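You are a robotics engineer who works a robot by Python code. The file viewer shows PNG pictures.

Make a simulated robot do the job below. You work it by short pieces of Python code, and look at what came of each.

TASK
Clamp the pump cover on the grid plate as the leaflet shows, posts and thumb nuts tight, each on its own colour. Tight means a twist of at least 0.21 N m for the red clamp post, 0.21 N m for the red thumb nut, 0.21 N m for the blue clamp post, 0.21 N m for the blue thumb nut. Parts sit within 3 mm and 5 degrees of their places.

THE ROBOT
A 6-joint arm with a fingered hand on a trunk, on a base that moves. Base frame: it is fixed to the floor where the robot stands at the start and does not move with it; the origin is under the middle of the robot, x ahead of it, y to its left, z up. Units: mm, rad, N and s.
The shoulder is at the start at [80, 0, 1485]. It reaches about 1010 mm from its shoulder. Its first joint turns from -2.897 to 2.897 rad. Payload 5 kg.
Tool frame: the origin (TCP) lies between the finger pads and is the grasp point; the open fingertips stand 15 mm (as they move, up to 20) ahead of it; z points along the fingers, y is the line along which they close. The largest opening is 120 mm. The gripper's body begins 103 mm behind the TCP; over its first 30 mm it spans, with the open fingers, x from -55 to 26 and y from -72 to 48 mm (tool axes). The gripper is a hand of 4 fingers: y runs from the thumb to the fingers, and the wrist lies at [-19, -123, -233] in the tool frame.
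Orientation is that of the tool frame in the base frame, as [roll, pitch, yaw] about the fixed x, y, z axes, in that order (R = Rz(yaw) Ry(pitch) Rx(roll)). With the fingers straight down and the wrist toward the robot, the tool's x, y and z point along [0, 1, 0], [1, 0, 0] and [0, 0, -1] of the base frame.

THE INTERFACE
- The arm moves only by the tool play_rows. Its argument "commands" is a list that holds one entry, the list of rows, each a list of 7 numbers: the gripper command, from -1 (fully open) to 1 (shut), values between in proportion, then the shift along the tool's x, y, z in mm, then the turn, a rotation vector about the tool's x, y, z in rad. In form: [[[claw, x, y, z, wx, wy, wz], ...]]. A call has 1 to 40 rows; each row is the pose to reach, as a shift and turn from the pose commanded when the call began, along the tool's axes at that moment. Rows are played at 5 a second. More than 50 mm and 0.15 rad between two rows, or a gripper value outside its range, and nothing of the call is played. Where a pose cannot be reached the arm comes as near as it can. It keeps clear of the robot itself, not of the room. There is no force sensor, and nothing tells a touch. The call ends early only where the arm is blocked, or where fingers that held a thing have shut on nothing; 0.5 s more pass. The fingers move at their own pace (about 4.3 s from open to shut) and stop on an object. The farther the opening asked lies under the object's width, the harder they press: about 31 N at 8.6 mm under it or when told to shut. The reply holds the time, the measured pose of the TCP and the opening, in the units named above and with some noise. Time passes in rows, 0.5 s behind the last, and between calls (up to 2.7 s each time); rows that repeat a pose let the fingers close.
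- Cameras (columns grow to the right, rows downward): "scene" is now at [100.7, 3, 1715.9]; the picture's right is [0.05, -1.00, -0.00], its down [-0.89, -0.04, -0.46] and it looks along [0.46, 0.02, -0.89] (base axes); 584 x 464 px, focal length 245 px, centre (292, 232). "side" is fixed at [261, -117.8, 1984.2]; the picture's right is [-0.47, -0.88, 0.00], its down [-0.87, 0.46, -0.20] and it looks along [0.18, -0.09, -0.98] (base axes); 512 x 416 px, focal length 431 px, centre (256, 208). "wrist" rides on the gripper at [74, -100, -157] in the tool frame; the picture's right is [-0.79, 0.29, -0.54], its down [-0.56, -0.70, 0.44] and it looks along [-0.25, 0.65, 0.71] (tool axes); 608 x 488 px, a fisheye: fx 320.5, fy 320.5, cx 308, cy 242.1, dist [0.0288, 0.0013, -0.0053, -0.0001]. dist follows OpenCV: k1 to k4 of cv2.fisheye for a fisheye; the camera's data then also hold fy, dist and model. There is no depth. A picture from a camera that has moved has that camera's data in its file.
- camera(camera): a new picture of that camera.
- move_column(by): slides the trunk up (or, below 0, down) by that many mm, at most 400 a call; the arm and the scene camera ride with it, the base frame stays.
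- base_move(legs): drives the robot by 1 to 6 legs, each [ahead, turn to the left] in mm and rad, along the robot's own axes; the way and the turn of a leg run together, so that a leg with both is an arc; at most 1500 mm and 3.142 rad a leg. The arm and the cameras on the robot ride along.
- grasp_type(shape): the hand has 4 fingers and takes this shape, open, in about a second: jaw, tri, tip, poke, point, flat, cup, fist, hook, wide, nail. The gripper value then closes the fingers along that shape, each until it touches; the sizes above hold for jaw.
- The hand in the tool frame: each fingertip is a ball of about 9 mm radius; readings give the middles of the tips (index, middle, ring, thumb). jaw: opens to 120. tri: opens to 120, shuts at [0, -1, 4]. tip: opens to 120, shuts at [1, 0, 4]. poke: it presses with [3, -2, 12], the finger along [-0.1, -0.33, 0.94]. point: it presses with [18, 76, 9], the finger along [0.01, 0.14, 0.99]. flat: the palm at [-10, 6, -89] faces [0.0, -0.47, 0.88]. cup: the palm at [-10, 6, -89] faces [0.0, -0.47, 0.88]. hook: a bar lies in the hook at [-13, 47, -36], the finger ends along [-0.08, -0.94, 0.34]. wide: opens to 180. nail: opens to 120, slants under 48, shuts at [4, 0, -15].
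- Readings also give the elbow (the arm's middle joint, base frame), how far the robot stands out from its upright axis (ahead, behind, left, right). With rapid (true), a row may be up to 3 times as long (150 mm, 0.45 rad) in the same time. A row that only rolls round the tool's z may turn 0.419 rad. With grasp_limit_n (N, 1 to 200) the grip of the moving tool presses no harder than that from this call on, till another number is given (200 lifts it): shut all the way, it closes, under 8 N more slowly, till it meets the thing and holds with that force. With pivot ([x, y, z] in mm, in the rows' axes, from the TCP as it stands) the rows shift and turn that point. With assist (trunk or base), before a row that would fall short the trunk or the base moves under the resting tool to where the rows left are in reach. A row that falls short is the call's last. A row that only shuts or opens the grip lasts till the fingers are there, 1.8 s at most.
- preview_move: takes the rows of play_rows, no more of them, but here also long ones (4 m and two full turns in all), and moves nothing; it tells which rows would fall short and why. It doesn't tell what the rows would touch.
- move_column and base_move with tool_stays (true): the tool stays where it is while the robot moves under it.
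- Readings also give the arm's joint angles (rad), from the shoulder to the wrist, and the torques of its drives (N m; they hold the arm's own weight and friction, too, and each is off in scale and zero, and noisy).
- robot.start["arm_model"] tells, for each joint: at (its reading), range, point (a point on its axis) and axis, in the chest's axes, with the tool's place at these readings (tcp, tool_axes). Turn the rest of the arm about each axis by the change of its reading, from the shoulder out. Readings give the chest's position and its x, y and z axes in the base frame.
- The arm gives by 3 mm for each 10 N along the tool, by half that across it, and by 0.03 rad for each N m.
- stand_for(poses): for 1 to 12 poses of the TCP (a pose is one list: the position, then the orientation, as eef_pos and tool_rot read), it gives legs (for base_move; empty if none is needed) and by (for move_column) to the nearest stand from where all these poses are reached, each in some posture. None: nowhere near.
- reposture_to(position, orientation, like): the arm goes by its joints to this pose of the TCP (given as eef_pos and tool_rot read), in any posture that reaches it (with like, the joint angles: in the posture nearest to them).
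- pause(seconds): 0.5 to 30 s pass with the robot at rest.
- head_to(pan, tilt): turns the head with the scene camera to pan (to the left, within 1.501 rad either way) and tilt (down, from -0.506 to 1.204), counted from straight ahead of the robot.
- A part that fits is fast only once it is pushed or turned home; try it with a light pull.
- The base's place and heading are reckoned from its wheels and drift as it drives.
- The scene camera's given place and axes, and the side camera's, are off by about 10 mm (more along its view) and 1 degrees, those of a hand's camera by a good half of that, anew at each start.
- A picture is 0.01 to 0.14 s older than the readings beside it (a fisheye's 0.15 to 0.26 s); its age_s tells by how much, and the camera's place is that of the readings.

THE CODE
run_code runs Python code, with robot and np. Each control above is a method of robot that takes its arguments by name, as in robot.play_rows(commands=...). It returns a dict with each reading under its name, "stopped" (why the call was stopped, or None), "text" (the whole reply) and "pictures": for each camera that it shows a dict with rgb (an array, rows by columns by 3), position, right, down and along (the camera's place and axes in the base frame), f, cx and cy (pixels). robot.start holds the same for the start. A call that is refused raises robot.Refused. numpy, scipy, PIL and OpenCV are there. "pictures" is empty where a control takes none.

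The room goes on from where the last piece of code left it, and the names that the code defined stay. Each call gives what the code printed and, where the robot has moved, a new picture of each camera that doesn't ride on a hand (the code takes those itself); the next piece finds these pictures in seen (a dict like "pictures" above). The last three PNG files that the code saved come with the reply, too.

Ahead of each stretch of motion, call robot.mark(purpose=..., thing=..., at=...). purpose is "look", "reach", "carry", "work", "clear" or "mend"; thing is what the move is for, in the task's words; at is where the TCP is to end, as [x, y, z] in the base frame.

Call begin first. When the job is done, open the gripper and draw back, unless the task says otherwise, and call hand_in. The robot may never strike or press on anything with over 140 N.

Request:
begin()

```text
The code runs in /workdir/runs/start0.
t: 0.0
eef_pos: [383.9, -603.5, 1171.7]
tool_rot: [-3.141, 0.002, 1.57]
finger_gap: 119.9
shape: jaw
fingertips: [[8.2, 68.2, 4.2], [-14.2, 69.7, 4.7], [-36.6, 68.6, 1.0], [0.4, -68.7, 1.4]]
joint angles: [1.288, 0.885, 0.0, 1.246, 0.646, -1.859, -1.012]
joint torques: [-0.34, 23.45, 2.66, 7.86, 1.47, 0.46, -0.4]
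elbow: [174.7, -327.7, 1260.0]
trunk travel left (down, up): [-764.0, 76.0]
robot x, y, heading: [1.4, 1.3, -0.0]
stands out: [476.0, 296.0, 338.0, 676.0]
chest position: [0.1, -0.1, 1484.4]
chest axes: [[1.0, 0.0, -0.0001], [0.0, 1.0, 0.0002], [0.0001, -0.0002, 1.0]]
head pan, tilt: [0.047, 1.091]
at 0 s; pictures: scene, side
```

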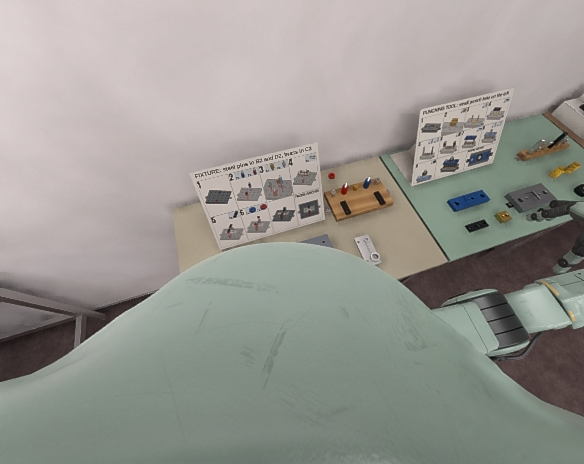

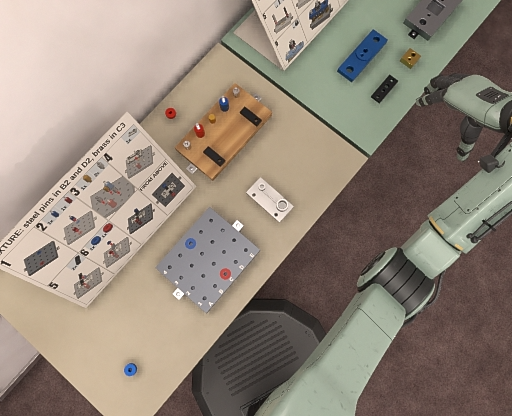

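```python
from PIL import Image
import cv2
print(robot.start.keys())
print(robot.start['arm_model'])
P=robot.start['pictures']
for k,v in P.items():
    print(k,{a:b for a,b in v.items() if a!='rgb'})
def crop(pic,box,s,name,rot=0):
    im=Image.fromarray(pic['rgb'] if isinstance(pic,dict) else pic).crop(box)
    im=im.resize((int(im.width*s),int(im.height*s)),Image.LANCZOS)
    if rot: im=im.rotate(rot,Image.BICUBIC,expand=True)
    im.save(name)
crop(P['side'],(0,100,210,320),5,'a.png',-45)
crop(P['scene'],(180,130,400,280),6,'b.png')
crop(P['side'],(140,70,310,320),5,'c.png')
```

```text
dict_keys(['stopped', 'text', 't', 'eef_pos', 'tool_rot', 'finger_gap', 'shape', 'fingertips', 'joint angles', 'joint torques', 'elbow', 'trunk travel left (down, up)', 'robot x, y, heading', 'stands out', 'chest position', 'chest axes', 'head pan, tilt', 'pictures', 'arm_model'])
{'at': [1.28805, 0.88558, 0.0, 1.24704, 0.6463, -1.85808, -1.01142], 'range': [[-2.86234, 2.86234], [-1.15192, 2.16421], [0.0, 0.0], [0.03491, 2.56563], [-2.86234, 2.86234], [-2.00713, 2.00713], [-3.00197, 3.00197]], 'point': [[79.9, 0.4, 105.1], [79.9, 0.3, 0.1], [106.3, -90.5, -77.2], [174.7, -325.9, -227.5], [206.1, -434.1, -202.3], [260.7, -621.9, -79.2], [302.8, -621.9, -135.1]], 'axis': [[0.0001, -0.0002, -1.0], [-0.9603, -0.279, 0.0], [0.0, 0.0, 0.0], [-0.9603, -0.279, 0.0], [0.2361, -0.8126, 0.5329], [-0.6771, -0.5309, -0.5096], [0.6015, -0.0004, -0.7989]], 'slides': [False, False, False, False, False, False, False], 'tcp': [383.5, -602.6, -312.2], 'tool_axes': [[-0.0001, 1.0, -0.0005], [1.0, 0.0001, -0.0004], [-0.0004, -0.0005, -1.0]]}
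scene {'position': array([ 100.7,    3. , 1715.9]), 'right': array([ 4.800e-02, -9.988e-01, -2.000e-04]), 'down': array([-0.886 , -0.0424, -0.4618]), 'along': array([ 0.4613,  0.0224, -0.887 ]), 'f': 245.1, 'cx': 292.0, 'cy': 232.0, 'age_s': 0.034}
wrist {'position': array([ 284.5, -530.5, 1330.8]), 'right': array([ 0.2888, -0.7891,  0.5421]), 'down': array([-0.7009, -0.5601, -0.4418]), 'along': array([ 0.6522, -0.2524, -0.7149]), 'f': 320.5, 'cx': 308.0, 'cy': 242.1, 'fy': 320.5, 'dist': array([ 0.0288,  0.0013, -0.0053, -0.0001]), 'model': 'fisheye', 'age_s': 0.209}
side {'position': array([ 261. , -117.8, 1984.2]), 'right': array([-0.4681, -0.8837,  0.    ]), 'down': array([-0.8656,  0.4586, -0.201 ]), 'along': array([ 0.1776, -0.0941, -0.9796]), 'f': 430.8, 'cx': 256.0, 'cy': 208.0, 'age_s': 0.049}
at 0 s; pictures: a.png, b.png, c.png
```

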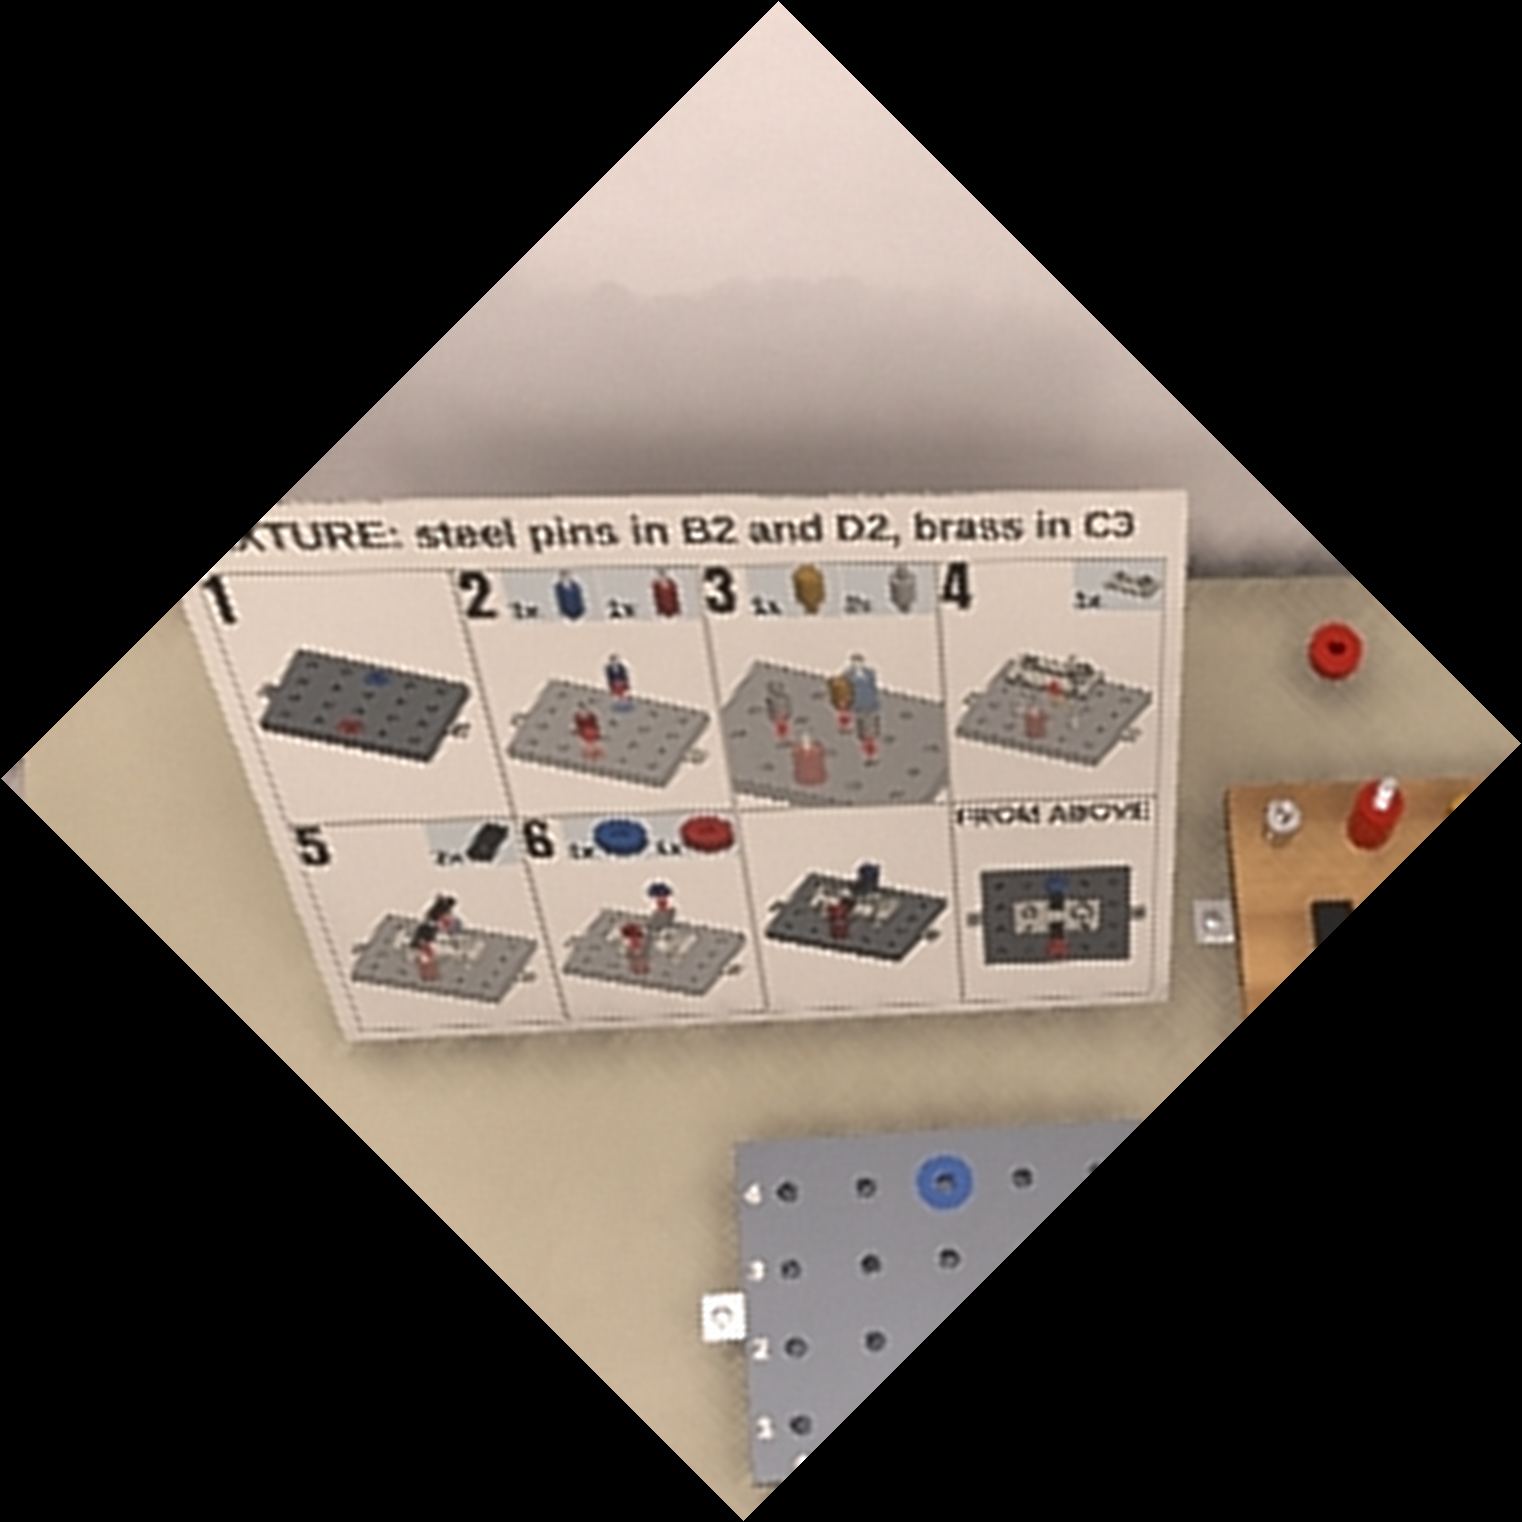

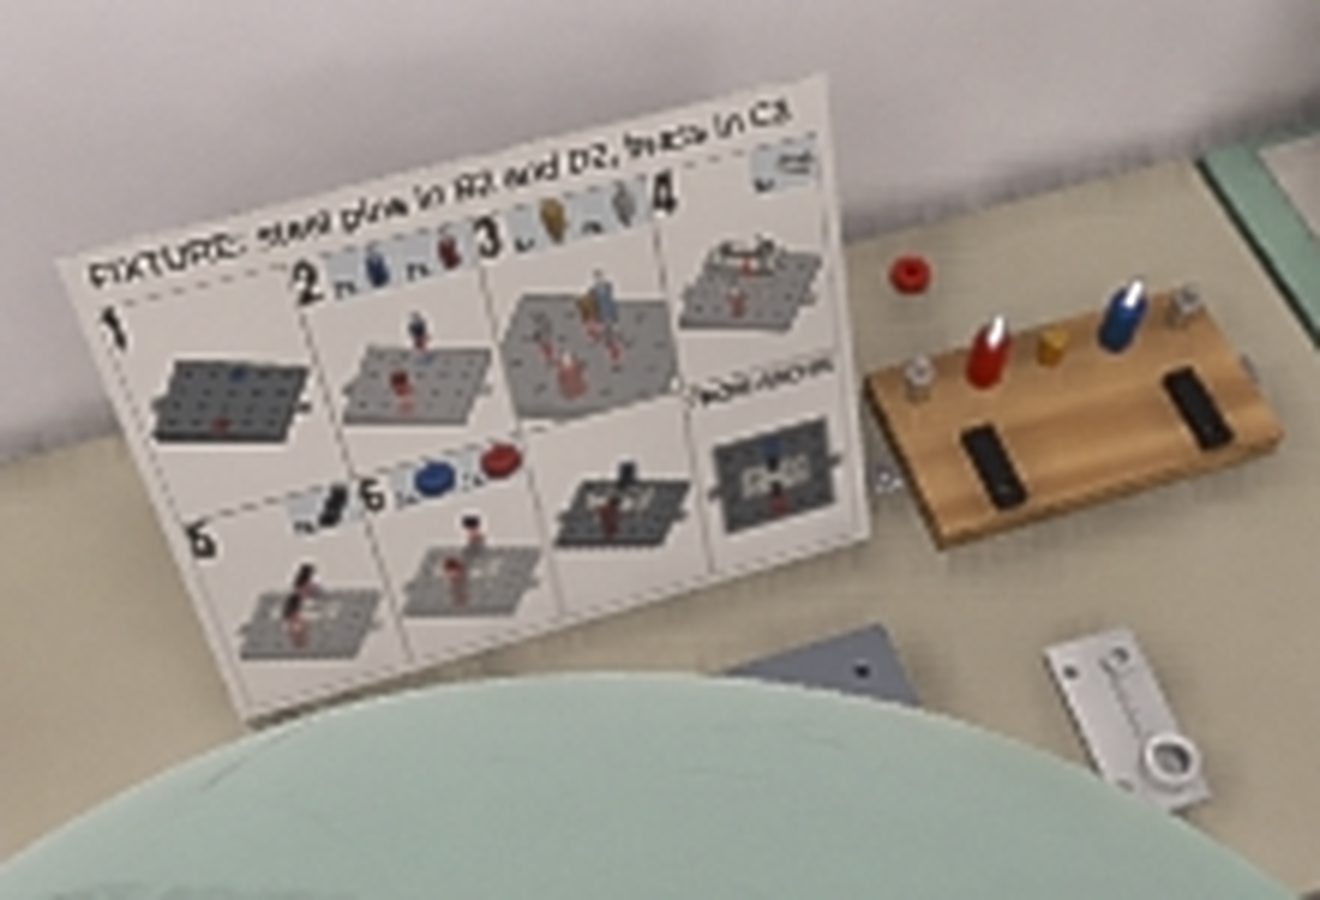

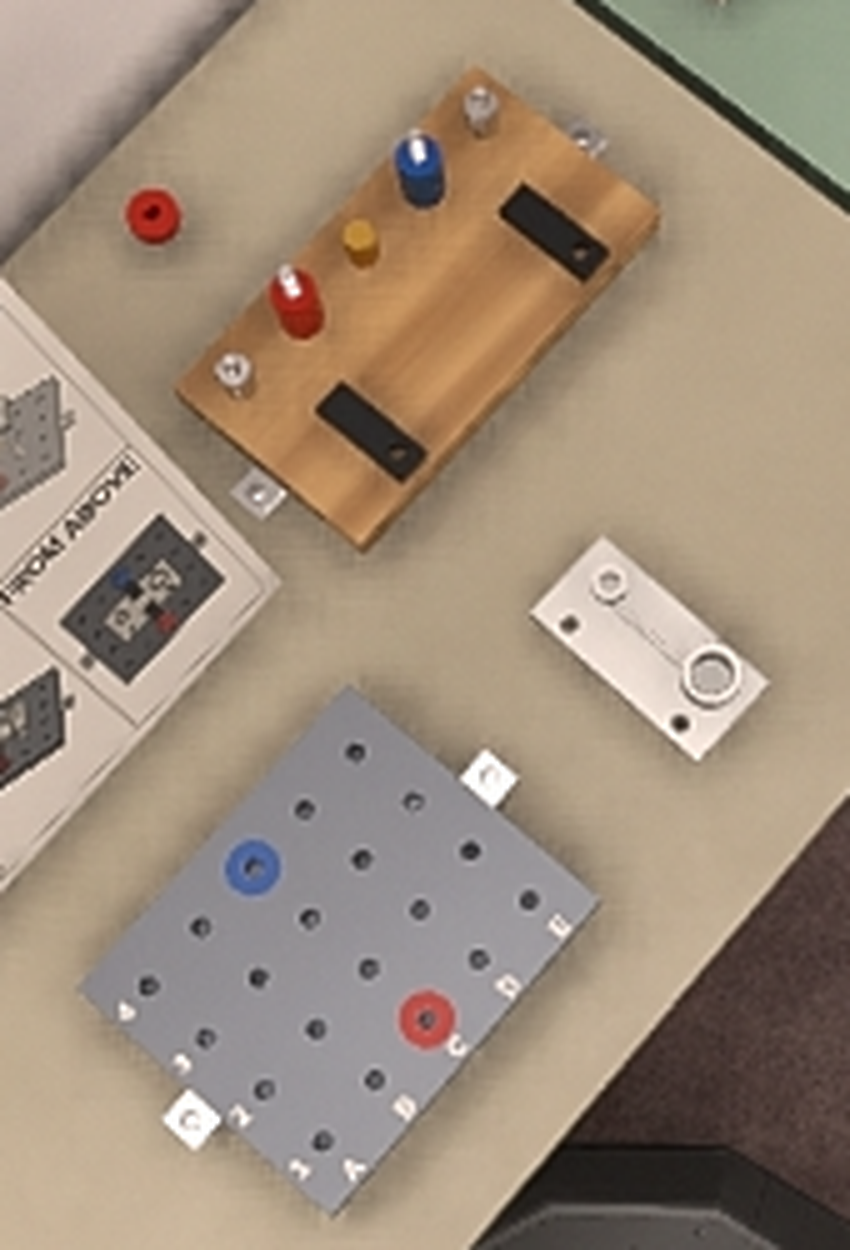

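```python
import time
def snap(cam,n=1):
    ims=[];ps=[]
    for i in range(n):
        r=robot.camera(camera=cam); p=r['pictures'][cam]; ims.append(p['rgb'].astype(float)); ps.append(p)
    q=dict(p); q['rgbf']=np.mean(ims,0); q['rgb']=np.clip(q['rgbf']+.5,0,255).astype(np.uint8); q['all']=ims
    for k in ['position','right','down','along']: q[k]=np.mean([x[k] for x in ps],0)
    q['r']={a:b for a,b in r.items() if a!='pictures'}
    return q
t0=time.time()
S0=snap('side',6); C0=snap('scene',6); W0=snap('wrist',4)
print(time.time()-t0, W0['r'])
print(np.std(S0['all'],0).mean(),np.std(C0['all'],0).mean(),np.std(W0['all'],0).mean())
crop(W0,(0,0,608,488),2,'a.png')
crop(S0,(155,75,300,230),8,'b.png')
crop(C0,(315,165,405,275),11,'c.png')
```

```text
5.97702693939209 {'stopped': None, 'text': 'taken', 'taken': ''}
0.7383664885570806 0.6923808529778329 2.354249430666773
at 0 s; pictures: a.png, b.png, c.png
```

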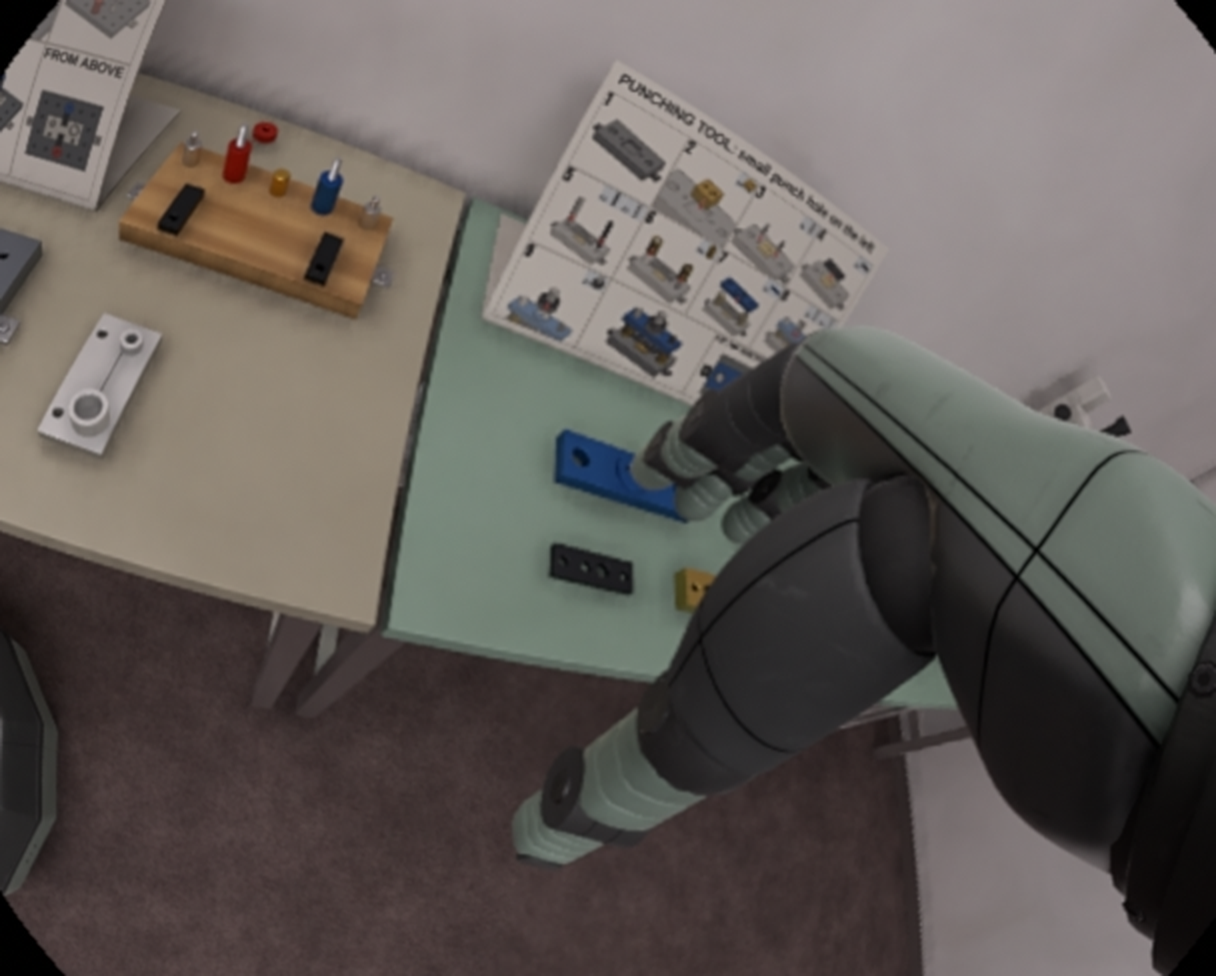

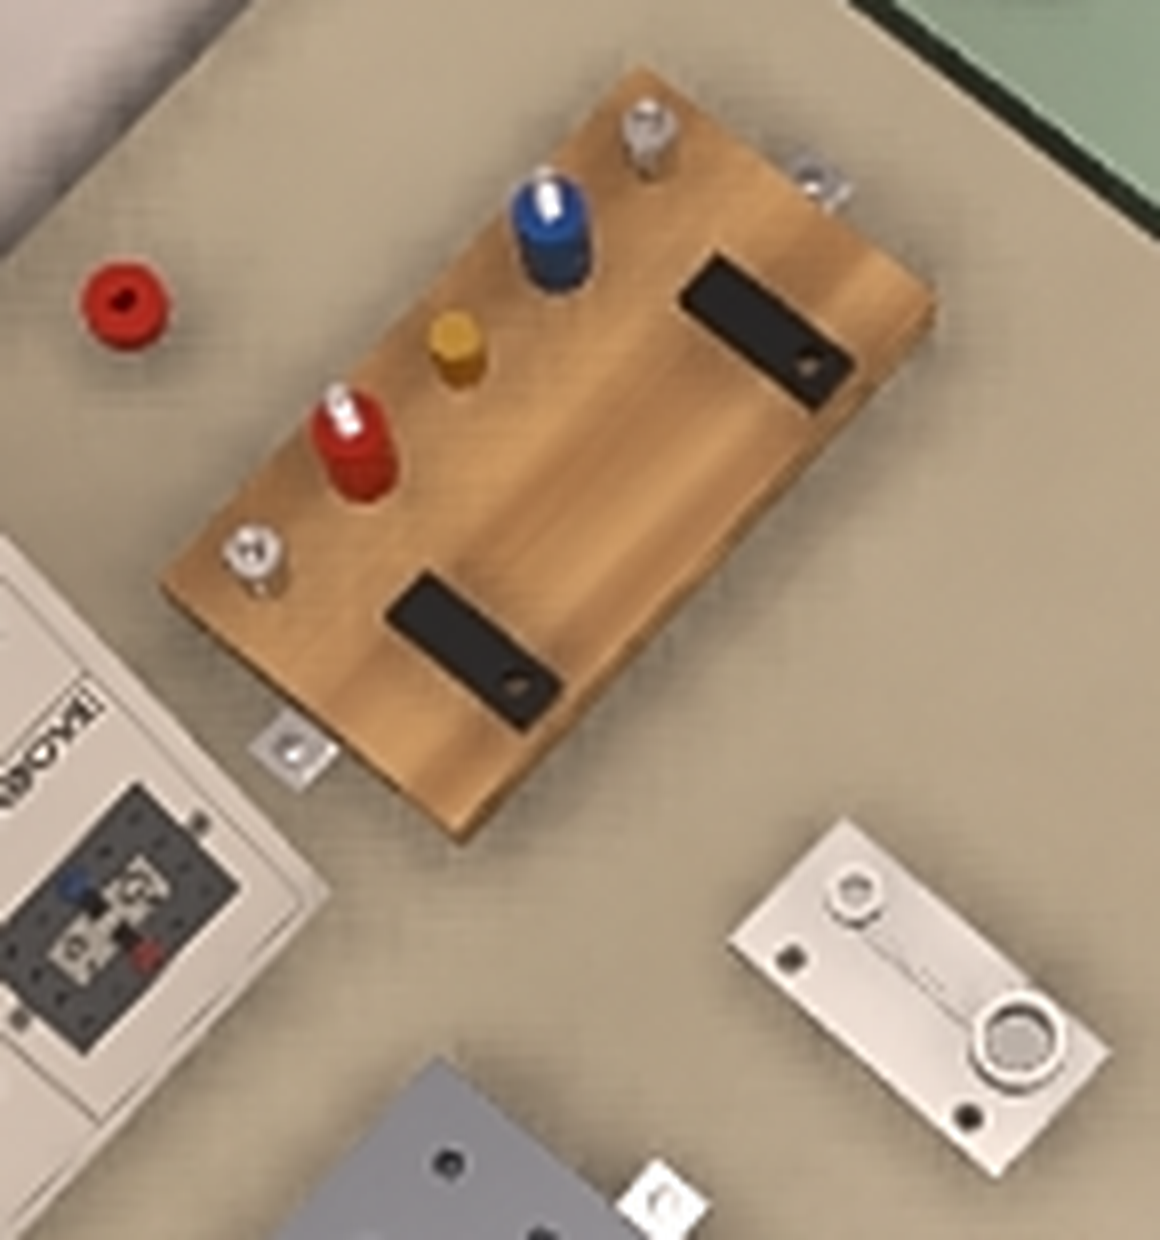

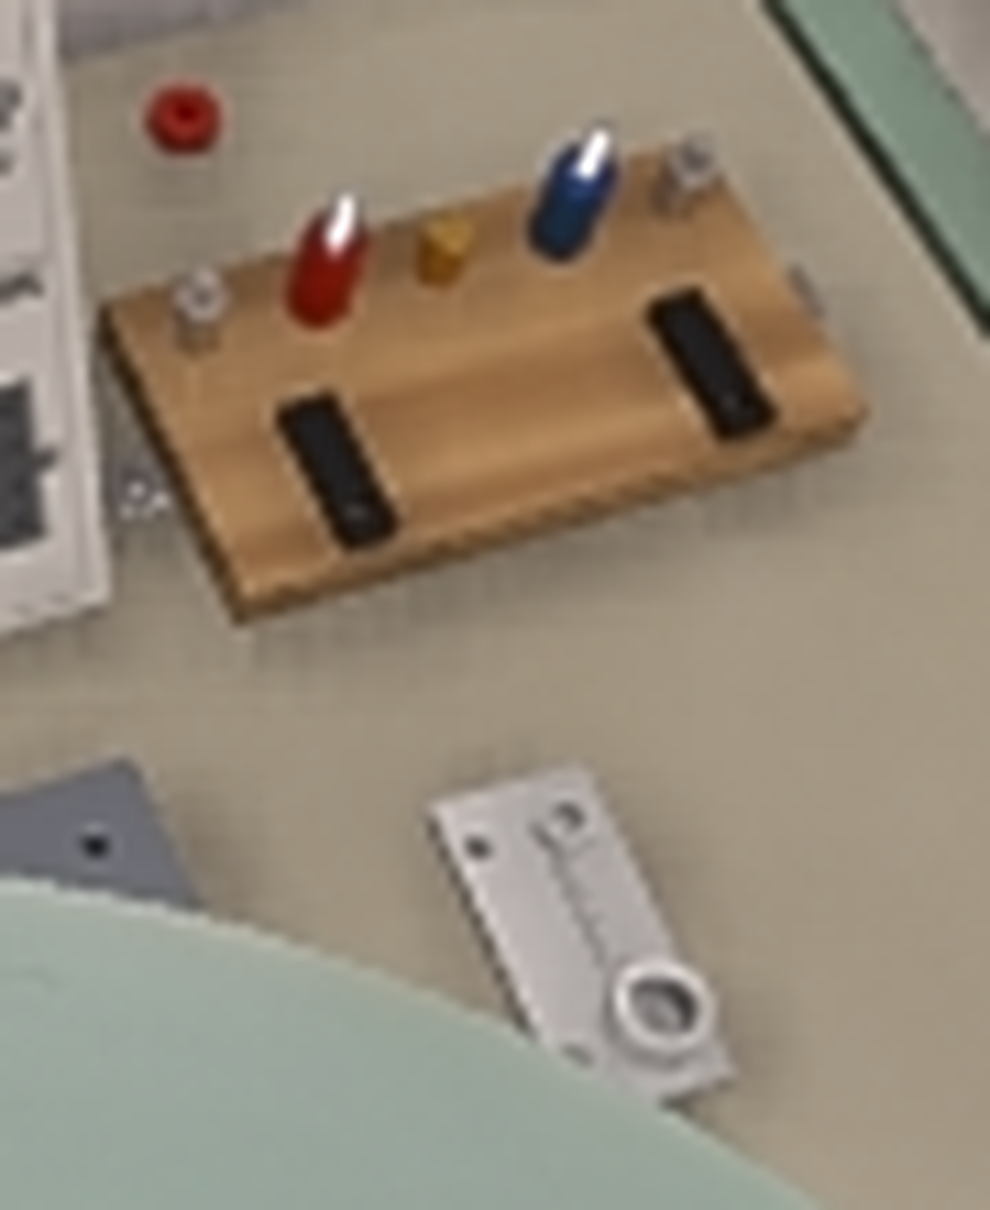

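```python
from scipy.spatial.transform import Rotation as Rot
from scipy.optimize import least_squares
np.set_printoptions(precision=3,suppress=True,linewidth=160)
def camR(p):
    R=np.array([p['right'],p['down'],p['along']]).T
    u,s,vt=np.linalg.svd(R); return u@vt
def rayc(p,uv):
    x=(uv[0]-p['cx'])/p['f']; y=(uv[1]-p['cy'])/p.get('fy',p['f'])
    if p.get('model')=='fisheye':
        k=p['dist']; td=np.hypot(x,y); t=td
        for i in range(20): t=td/(1+k[0]*t**2+k[1]*t**4+k[2]*t**6+k[3]*t**8)
        d=np.array([np.sin(t)*x/max(td,1e-9),np.sin(t)*y/max(td,1e-9),np.cos(t)])
    else:
        d=np.array([x,y,1.]); d/=np.linalg.norm(d)
    return d
def ray(p,uv): return np.array(p['position'],float),camR(p)@rayc(p,uv)
def proj(p,X):
    X=np.asarray(X,float); c=(X-p['position'])@camR(p)
    if p.get('model')=='fisheye':
        r=np.hypot(c[...,0],c[...,1]); t=np.arctan2(r,c[...,2]); k=p['dist']
        td=t*(1+k[0]*t**2+k[1]*t**4+k[2]*t**6+k[3]*t**8); s=td/np.maximum(r,1e-9)
    else: s=1/c[...,2]
    return np.stack([p['cx']+p['f']*c[...,0]*s,p['cy']+p.get('fy',p['f'])*c[...,1]*s],-1)
def onz(p,uv,z):
    o,d=ray(p,uv); return o+d*(z-o[2])/d[2]
def tri(obs):
    A=np.zeros((3,3));b=np.zeros(3)
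    for p,uv in obs:
        o,d=ray(p,uv); M=np.eye(3)-np.outer(d,d); A+=M;b+=M@o
    X=np.linalg.solve(A,b)
    return X,[np.round(proj(p,X)-uv,1) for p,uv in obs]
fs=lambda u,v:np.array([155+u/8,75+v/8]); fc=lambda u,v:np.array([315+u/11,165+v/11]); fw=lambda u,v:np.array([u/2,v/2])
F0={'covh1':(fs(790,958),fc(477,847),fw(102,334)),'rnut':(fs(123,300),fc(184,112),fw(265,129)),
'sh1':(fs(517,683),fc(357,513),fw(173,222)),'sh2':(fs(808,364),fc(732,403),fw(318,270)),
'tc3':(fs(938,298),fc(868,405),fw(358,300)),'tc4':(fs(458,835),fc(240,600),fw(121,222)),'pc':(fs(437,1055),fc(130,760),fw(42,240)),'E4':(fs(448,1163),fc(95,845),fw(3,256))}
for k,v in F0.items():
    print(k,*tri(list(zip([S0,C0,W0],v))), tri([(S0,v[0]),(W0,v[2])])[0])
```

```text
covh1 [ 506.738 -234.55   869.869] [array([-2.2, -2.6]), array([1.2, 0.8]), array([-3.3,  1.9])] [ 503.082 -238.356  875.79 ]
rnut [ 819.312 -141.362  878.729] [array([-1.9, -3.4]), array([1.2, 1. ]), array([-3.5,  0.7])] [ 812.886 -146.284  883.424]
sh1 [ 628.481 -196.685  889.153] [array([-2.1, -2.8]), array([1.3, 0.9]), array([-3.4,  1.3])] [ 623.556 -201.128  894.629]
sh2 [ 680.528 -335.602  892.92 ] [array([-1.5, -2.7]), array([1.1, 0.8]), array([-3.3,  0.8])] [ 674.925 -338.477  898.677]
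tc3 [ 680.188 -384.973  893.697] [array([-1.5, -2.4]), array([1.2, 1.1]), array([-2.6,  0.3])] [ 673.833 -387.483  899.607]
tc4 [ 595.372 -155.632  881.81 ] [array([-2.7, -3.5]), array([1.5, 0.7]), array([-4.7,  2.3])] [ 590.449 -161.409  888.976]
pc [ 531.755 -115.211  878.093] [array([-2.8, -3. ]), array([1.4, 0.5]), array([-4.2,  2.6])] [ 528.14  -120.929  884.793]
E4 [ 497.097 -102.074  878.094] [array([-2.7, -2.7]), array([1.3, 0.8]), array([-3.3,  2. ])] [ 493.721 -107.214  883.334]
at 0 s; pictures: none, as the robot has not moved
```

```python
def topview(p,z,x0,x1,y0,y1,s=2,name=None,grid=50):
    xs=np.arange(x1,x0,-1/s); ys=np.arange(y1,y0,-1/s)
    X=np.stack(np.broadcast_arrays(xs[:,None],ys[None,:],z),-1)
    uv=(proj(p,X)-.5).astype(np.float32)
    im=cv2.remap(p['rgb'],uv[...,0],uv[...,1],cv2.INTER_CUBIC).copy()
    if grid:
        for x in range(int(np.ceil(x0/grid))*grid,int(x1),grid):
            r=int((x1-x)*s); cv2.line(im,(0,r),(12,r),(255,255,0)); cv2.putText(im,str(x),(14,r+4),0,.4,(255,255,0))
            for y in range(int(np.ceil(y0/grid))*grid,int(y1),grid): cv2.circle(im,(int((y1-y)*s),r),1,(0,255,255),-1)
        for y in range(int(np.ceil(y0/grid))*grid,int(y1),grid):
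            c=int((y1-y)*s); cv2.putText(im,str(y),(c-12,12),0,.4,(255,255,0))
    if name: Image.fromarray(im).save(name)
    return im
topview(S0,878,150,950,-550,400,1.4,'a.png')
# leaflet corners
for k,v in {'TR':((127.5,112),(317.5,142)),'BR':((196,186),(325,220)),'BL':((88,306.5),(221,250))}.items(): print(k,tri([(S0,v[0]),(C0,v[1])]))
print('blue nut',onz(S0,(130.5,369.5),872))
g=lambda u,v:np.array([140+u/5,70+v/5])
for k,uv in {'A1':(322,1141),'E1':(529,900),'A4':(149,986),'E4':(355,751),'C1':(427,1020),'C4':(253,867)}.items(): print(k,onz(S0,g(*uv),878))
# rectify leaflet
src=np.float32([[-17,256],[127.5,112],[196,186],[88,306.5]])-.5
H=cv2.getPerspectiveTransform(src,np.float32([[0,0],[1500,0],[1500,1000],[0,1000]]))
Image.fromarray(cv2.warpPerspective(S0['rgb'],H,(1500,1000),flags=cv2.INTER_LANCZOS4)).save('b.png')
crop(W0,(0,50,210,235),6,'c.png')
```

```text
TR (array([ 714.384,  -53.221, 1157.227]), [array([-2.7,  0.2]), array([1.5, 0.7])])
BR (array([ 587.9  , -106.92 ,  887.787]), [array([-1.9,  0.1]), array([1.2, 0.6])])
BL (array([430.603, 261.233, 917.438]), [array([-3.7,  1.6]), array([2.5, 0.5])])
blue nut [249.902 235.64  872.   ]
A1 [317.776  -1.121 878.   ]
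E1 [ 376.472 -149.312  878.   ]
A4 [428.295  42.26  878.   ]
E4 [ 487.784 -105.228  878.   ]
C1 [346.664 -75.18  878.   ]
C4 [458.168 -31.47  878.   ]
at 0 s; pictures: a.png, b.png, c.png
```

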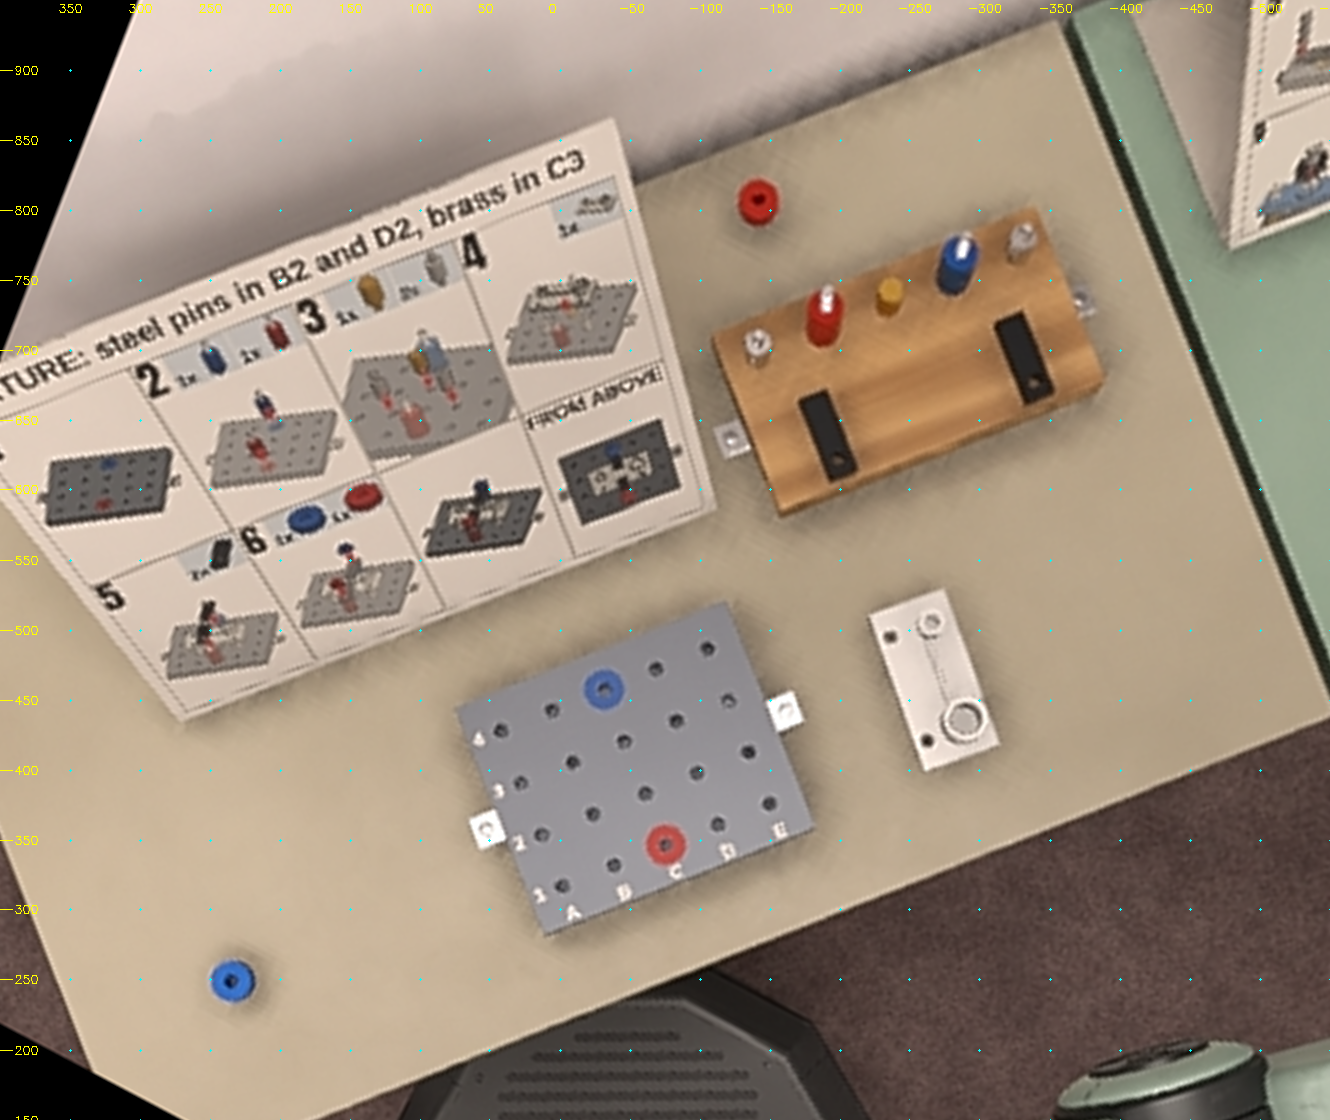

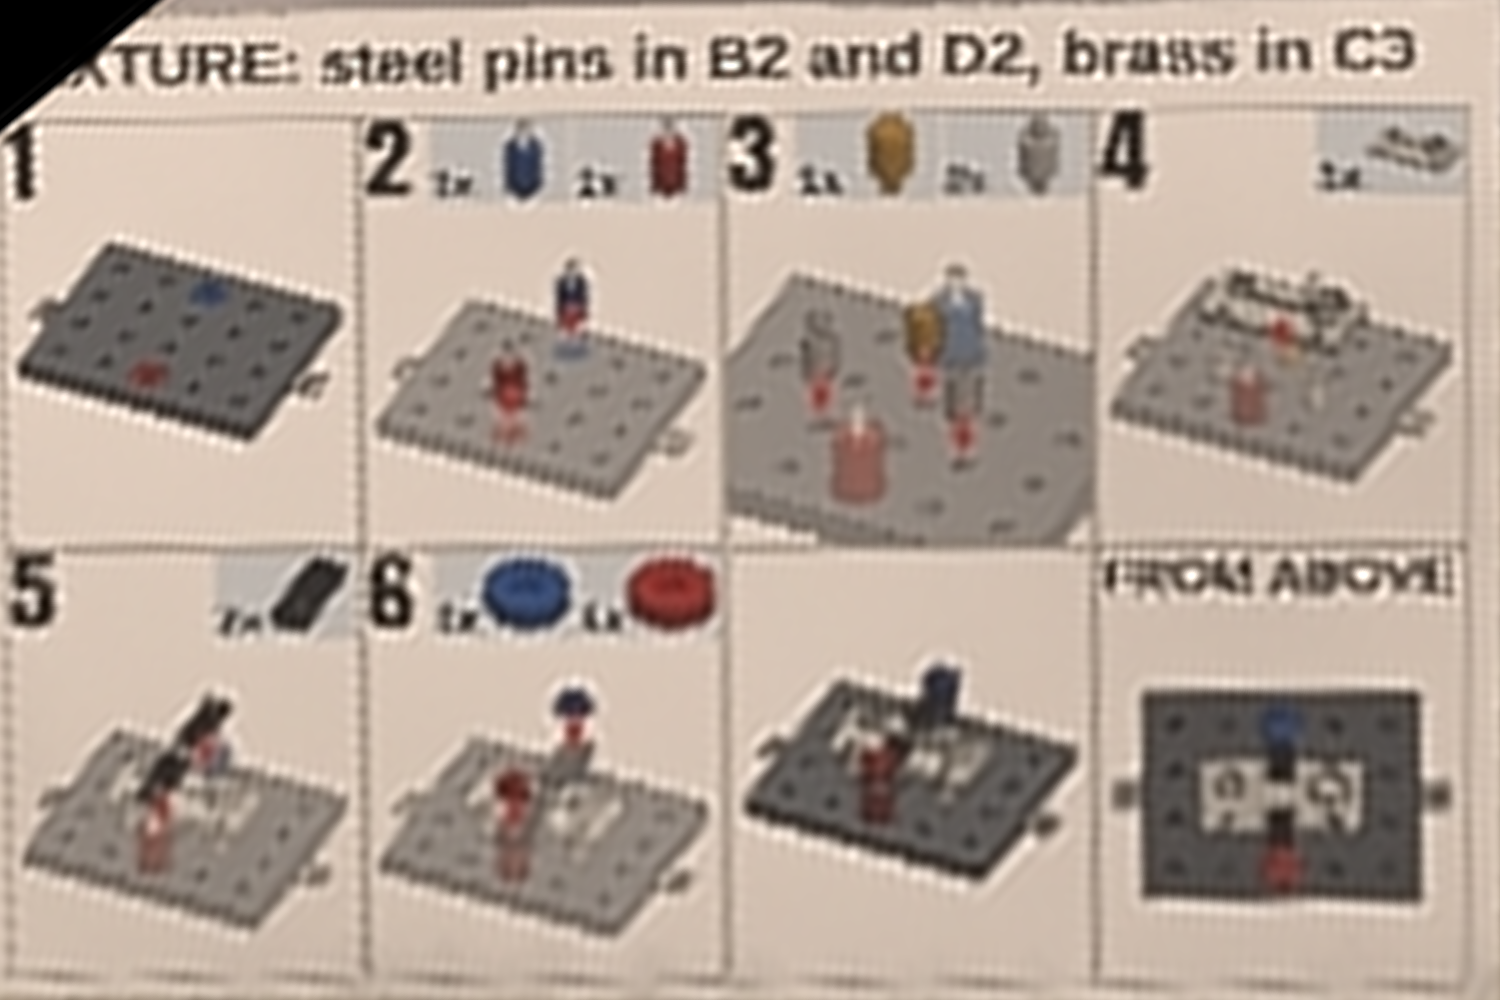

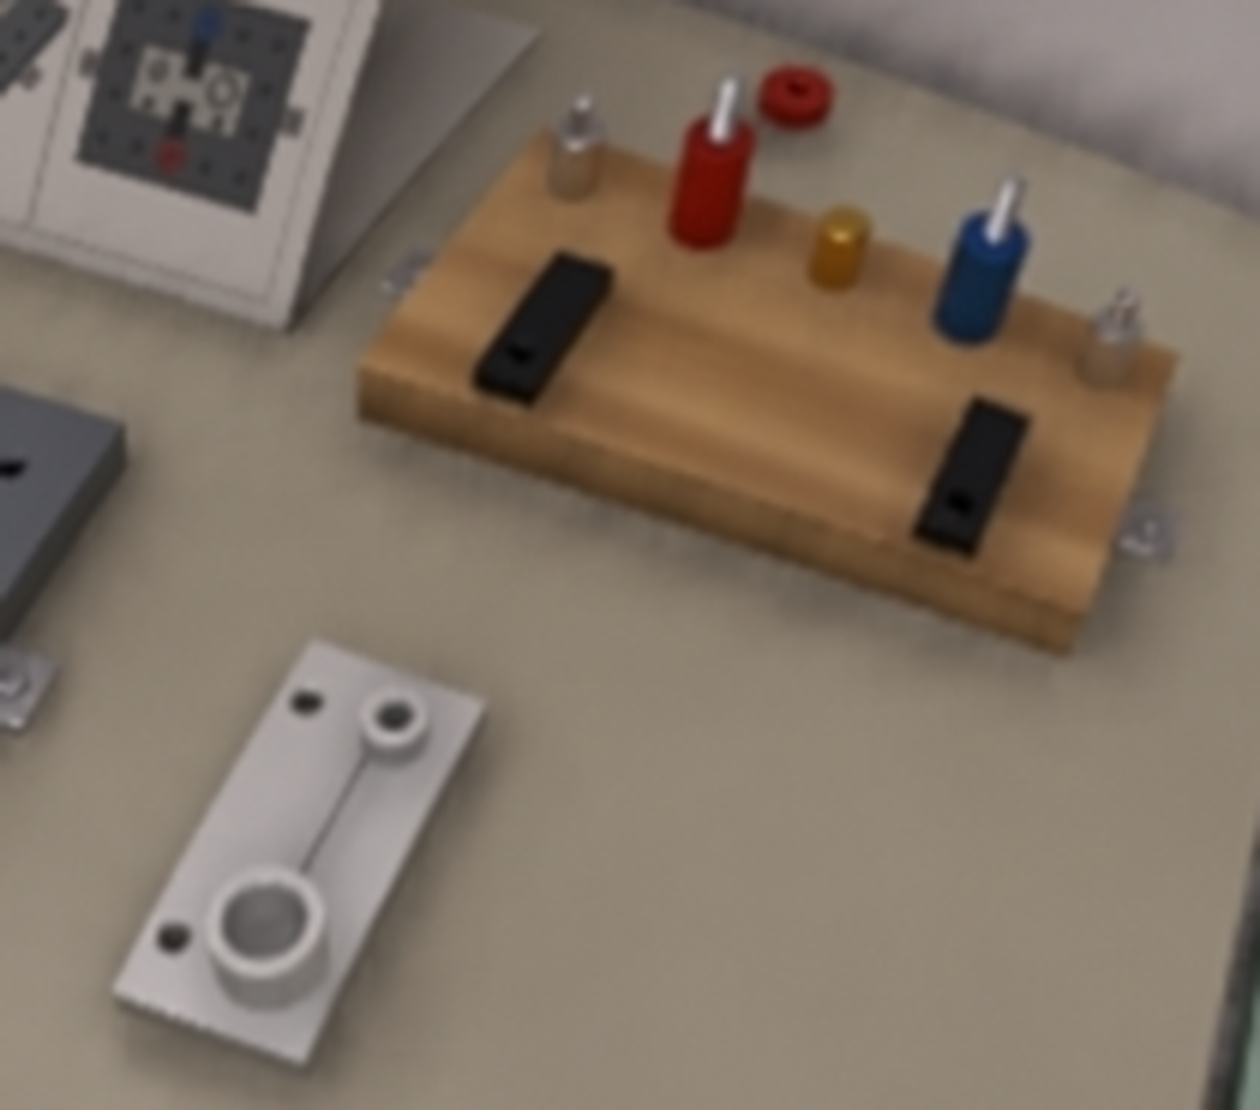

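```python
AM=robot.start['arm_model']
q0=np.array(AM['at']); RNG=np.array(AM['range']); PT=np.array(AM['point']); AX=np.array(AM['axis'])
JI=[0,1,3,4,5,6]
def orth(R):
    u,s,vt=np.linalg.svd(R); return u@vt
TA=orth(np.array(AM['tool_axes']).T)
def rv(v): return cv2.Rodrigues(np.asarray(v,float))[0]
def lg(R): return Rot.from_matrix(R).as_rotvec()
def fk(q,full=False):
    R=np.eye(3);t=np.zeros(3);pts=[];axs=[]
    for i in JI:
        a=AX[i]/np.linalg.norm(AX[i])
        pts.append(R@PT[i]+t);axs.append(R@a)
        Ri=rv(a*(q[i]-q0[i])); t=t+R@(PT[i]-Ri@PT[i]); R=R@Ri
    p=R@np.array(AM['tcp'])+t
    return (p,R@TA,np.array(pts),np.array(axs)) if full else (p,R@TA)
def ik(p,R,q=None):
    q=(q0 if q is None else q).copy()
    for it in range(80):
        pp,RR,pts,axs=fk(q,True)
        e=np.r_[(p-pp)/300,lg(R@RR.T)]
        if np.linalg.norm(e)<1e-4: return q,True
        J=np.vstack([np.cross(axs,pp-pts).T/300,axs.T])
        dq=J.T@np.linalg.solve(J@J.T+1e-4*np.eye(6),e)
        q[JI]+=dq*min(1,.3/np.abs(dq).max())
    return q,False
def Rz(a): return rv([0,0,a])
RD=np.array([[0,1,0],[1,0,0],[0,0,-1.]]).T
def Ryaw(deg): return Rz(np.radians(deg))@RD   # deg = heading of tool y
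WR=TA.T@(PT[5]-np.array(AM['tcp'])); HA=TA.T@AX[6]
L1=np.linalg.norm(PT[3]-PT[1]); L2=np.linalg.norm(PT[5]-PT[3]); print(WR,HA,L1,L2)
def rpy(R): return Rot.from_matrix(R).as_euler('xyz')
def Rof(r): return Rot.from_euler('xyz',r).as_matrix()
T={'C1':(349,-75,905),'C4':(460,-31,905),'rpost':(715,-188,915),'bpost':(752,-282,915),'pin2':(772,-328,905),'pin1':(697,-141,905),'rnut':(812,-143,875),'bnut':(250,236,875),'cover':(466,-270,875)}
p_c=np.array(robot.start['eef_pos']); R_c=Rof(robot.start['tool_rot'])
for k,v in T.items():
    R=Ryaw(0); row=[-1,*(R_c.T@(np.array(v)-p_c)),*lg(R_c.T@R)]
    print(k,robot.preview_move(commands=[[[float(x) for x in row]]])['text'])
ps=[[*T['C1'],*rpy(Ryaw(y))] for y in (-80,0,90)]+[[*T[k],*rpy(Ryaw(0))] for k in ['pin2','rnut','cover','bnut']]
print(robot.stand_for(poses=[[float(x) for x in p] for p in ps])['text'])
```

```text
[ -19.404 -122.895 -232.941] [-0.     0.602  0.799] 408.89514548353344 342.05977547791264
C1 would fall short: row 1 (row 1: the arm would meet the robot's body; short by 87.0 mm and 0.0 rad; no clear posture reaches the last pose from here; it does with the base 100.0 mm ahead and 0.0 to the left; it does with the tool turned by [0.0, 0.524, 0.0] rad about the base axes; with assist the robot looks for a place from which the rows are in reach)
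fingertips at the last pose, as now bent (base frame): [[416.0, -66.0, 902.0], [417.0, -88.0, 901.0], [417.0, -110.0, 906.0], [279.0, -74.0, 904.0]]
C4 every row is in reach
fingertips at the last pose, as now bent (base frame): [[527.0, -22.0, 902.0], [528.0, -44.0, 901.0], [528.0, -66.0, 906.0], [390.0, -30.0, 904.0]]
rpost every row is in reach
fingertips at the last pose, as now bent (base frame): [[782.0, -179.0, 912.0], [783.0, -201.0, 911.0], [783.0, -223.0, 916.0], [645.0, -187.0, 914.0]]
bpost every row is in reach
fingertips at the last pose, as now bent (base frame): [[819.0, -273.0, 912.0], [820.0, -295.0, 911.0], [821.0, -317.0, 916.0], [682.0, -281.0, 914.0]]
pin2 every row is in reach
fingertips at the last pose, as now bent (base frame): [[839.0, -319.0, 902.0], [840.0, -341.0, 901.0], [841.0, -363.0, 906.0], [702.0, -327.0, 904.0]]
pin1 every row is in reach
fingertips at the last pose, as now bent (base frame): [[764.0, -132.0, 902.0], [765.0, -154.0, 901.0], [765.0, -176.0, 906.0], [627.0, -140.0, 904.0]]
rnut every row is in reach
fingertips at the last pose, as now bent (base frame): [[879.0, -133.0, 872.0], [880.0, -155.0, 871.0], [880.0, -177.0, 876.0], [742.0, -142.0, 874.0]]
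bnut would fall short: row 1 (row 1: the arm would meet the robot's body; short by 400.0 mm and 0.0 rad; another posture of the arm reaches the last pose; with assist the robot looks for a place from which the rows are in reach)
fingertips at the last pose, as now bent (base frame): [[317.0, 245.0, 873.0], [318.0, 223.0, 872.0], [318.0, 201.0, 877.0], [180.0, 237.0, 875.0]]
cover every row is in reach
fingertips at the last pose, as now bent (base frame): [[533.0, -261.0, 872.0], [534.0, -283.0, 871.0], [534.0, -305.0, 876.0], [396.0, -269.0, 874.0]]
legs: None
by: None
at 0 s; pictures: scene, side
```

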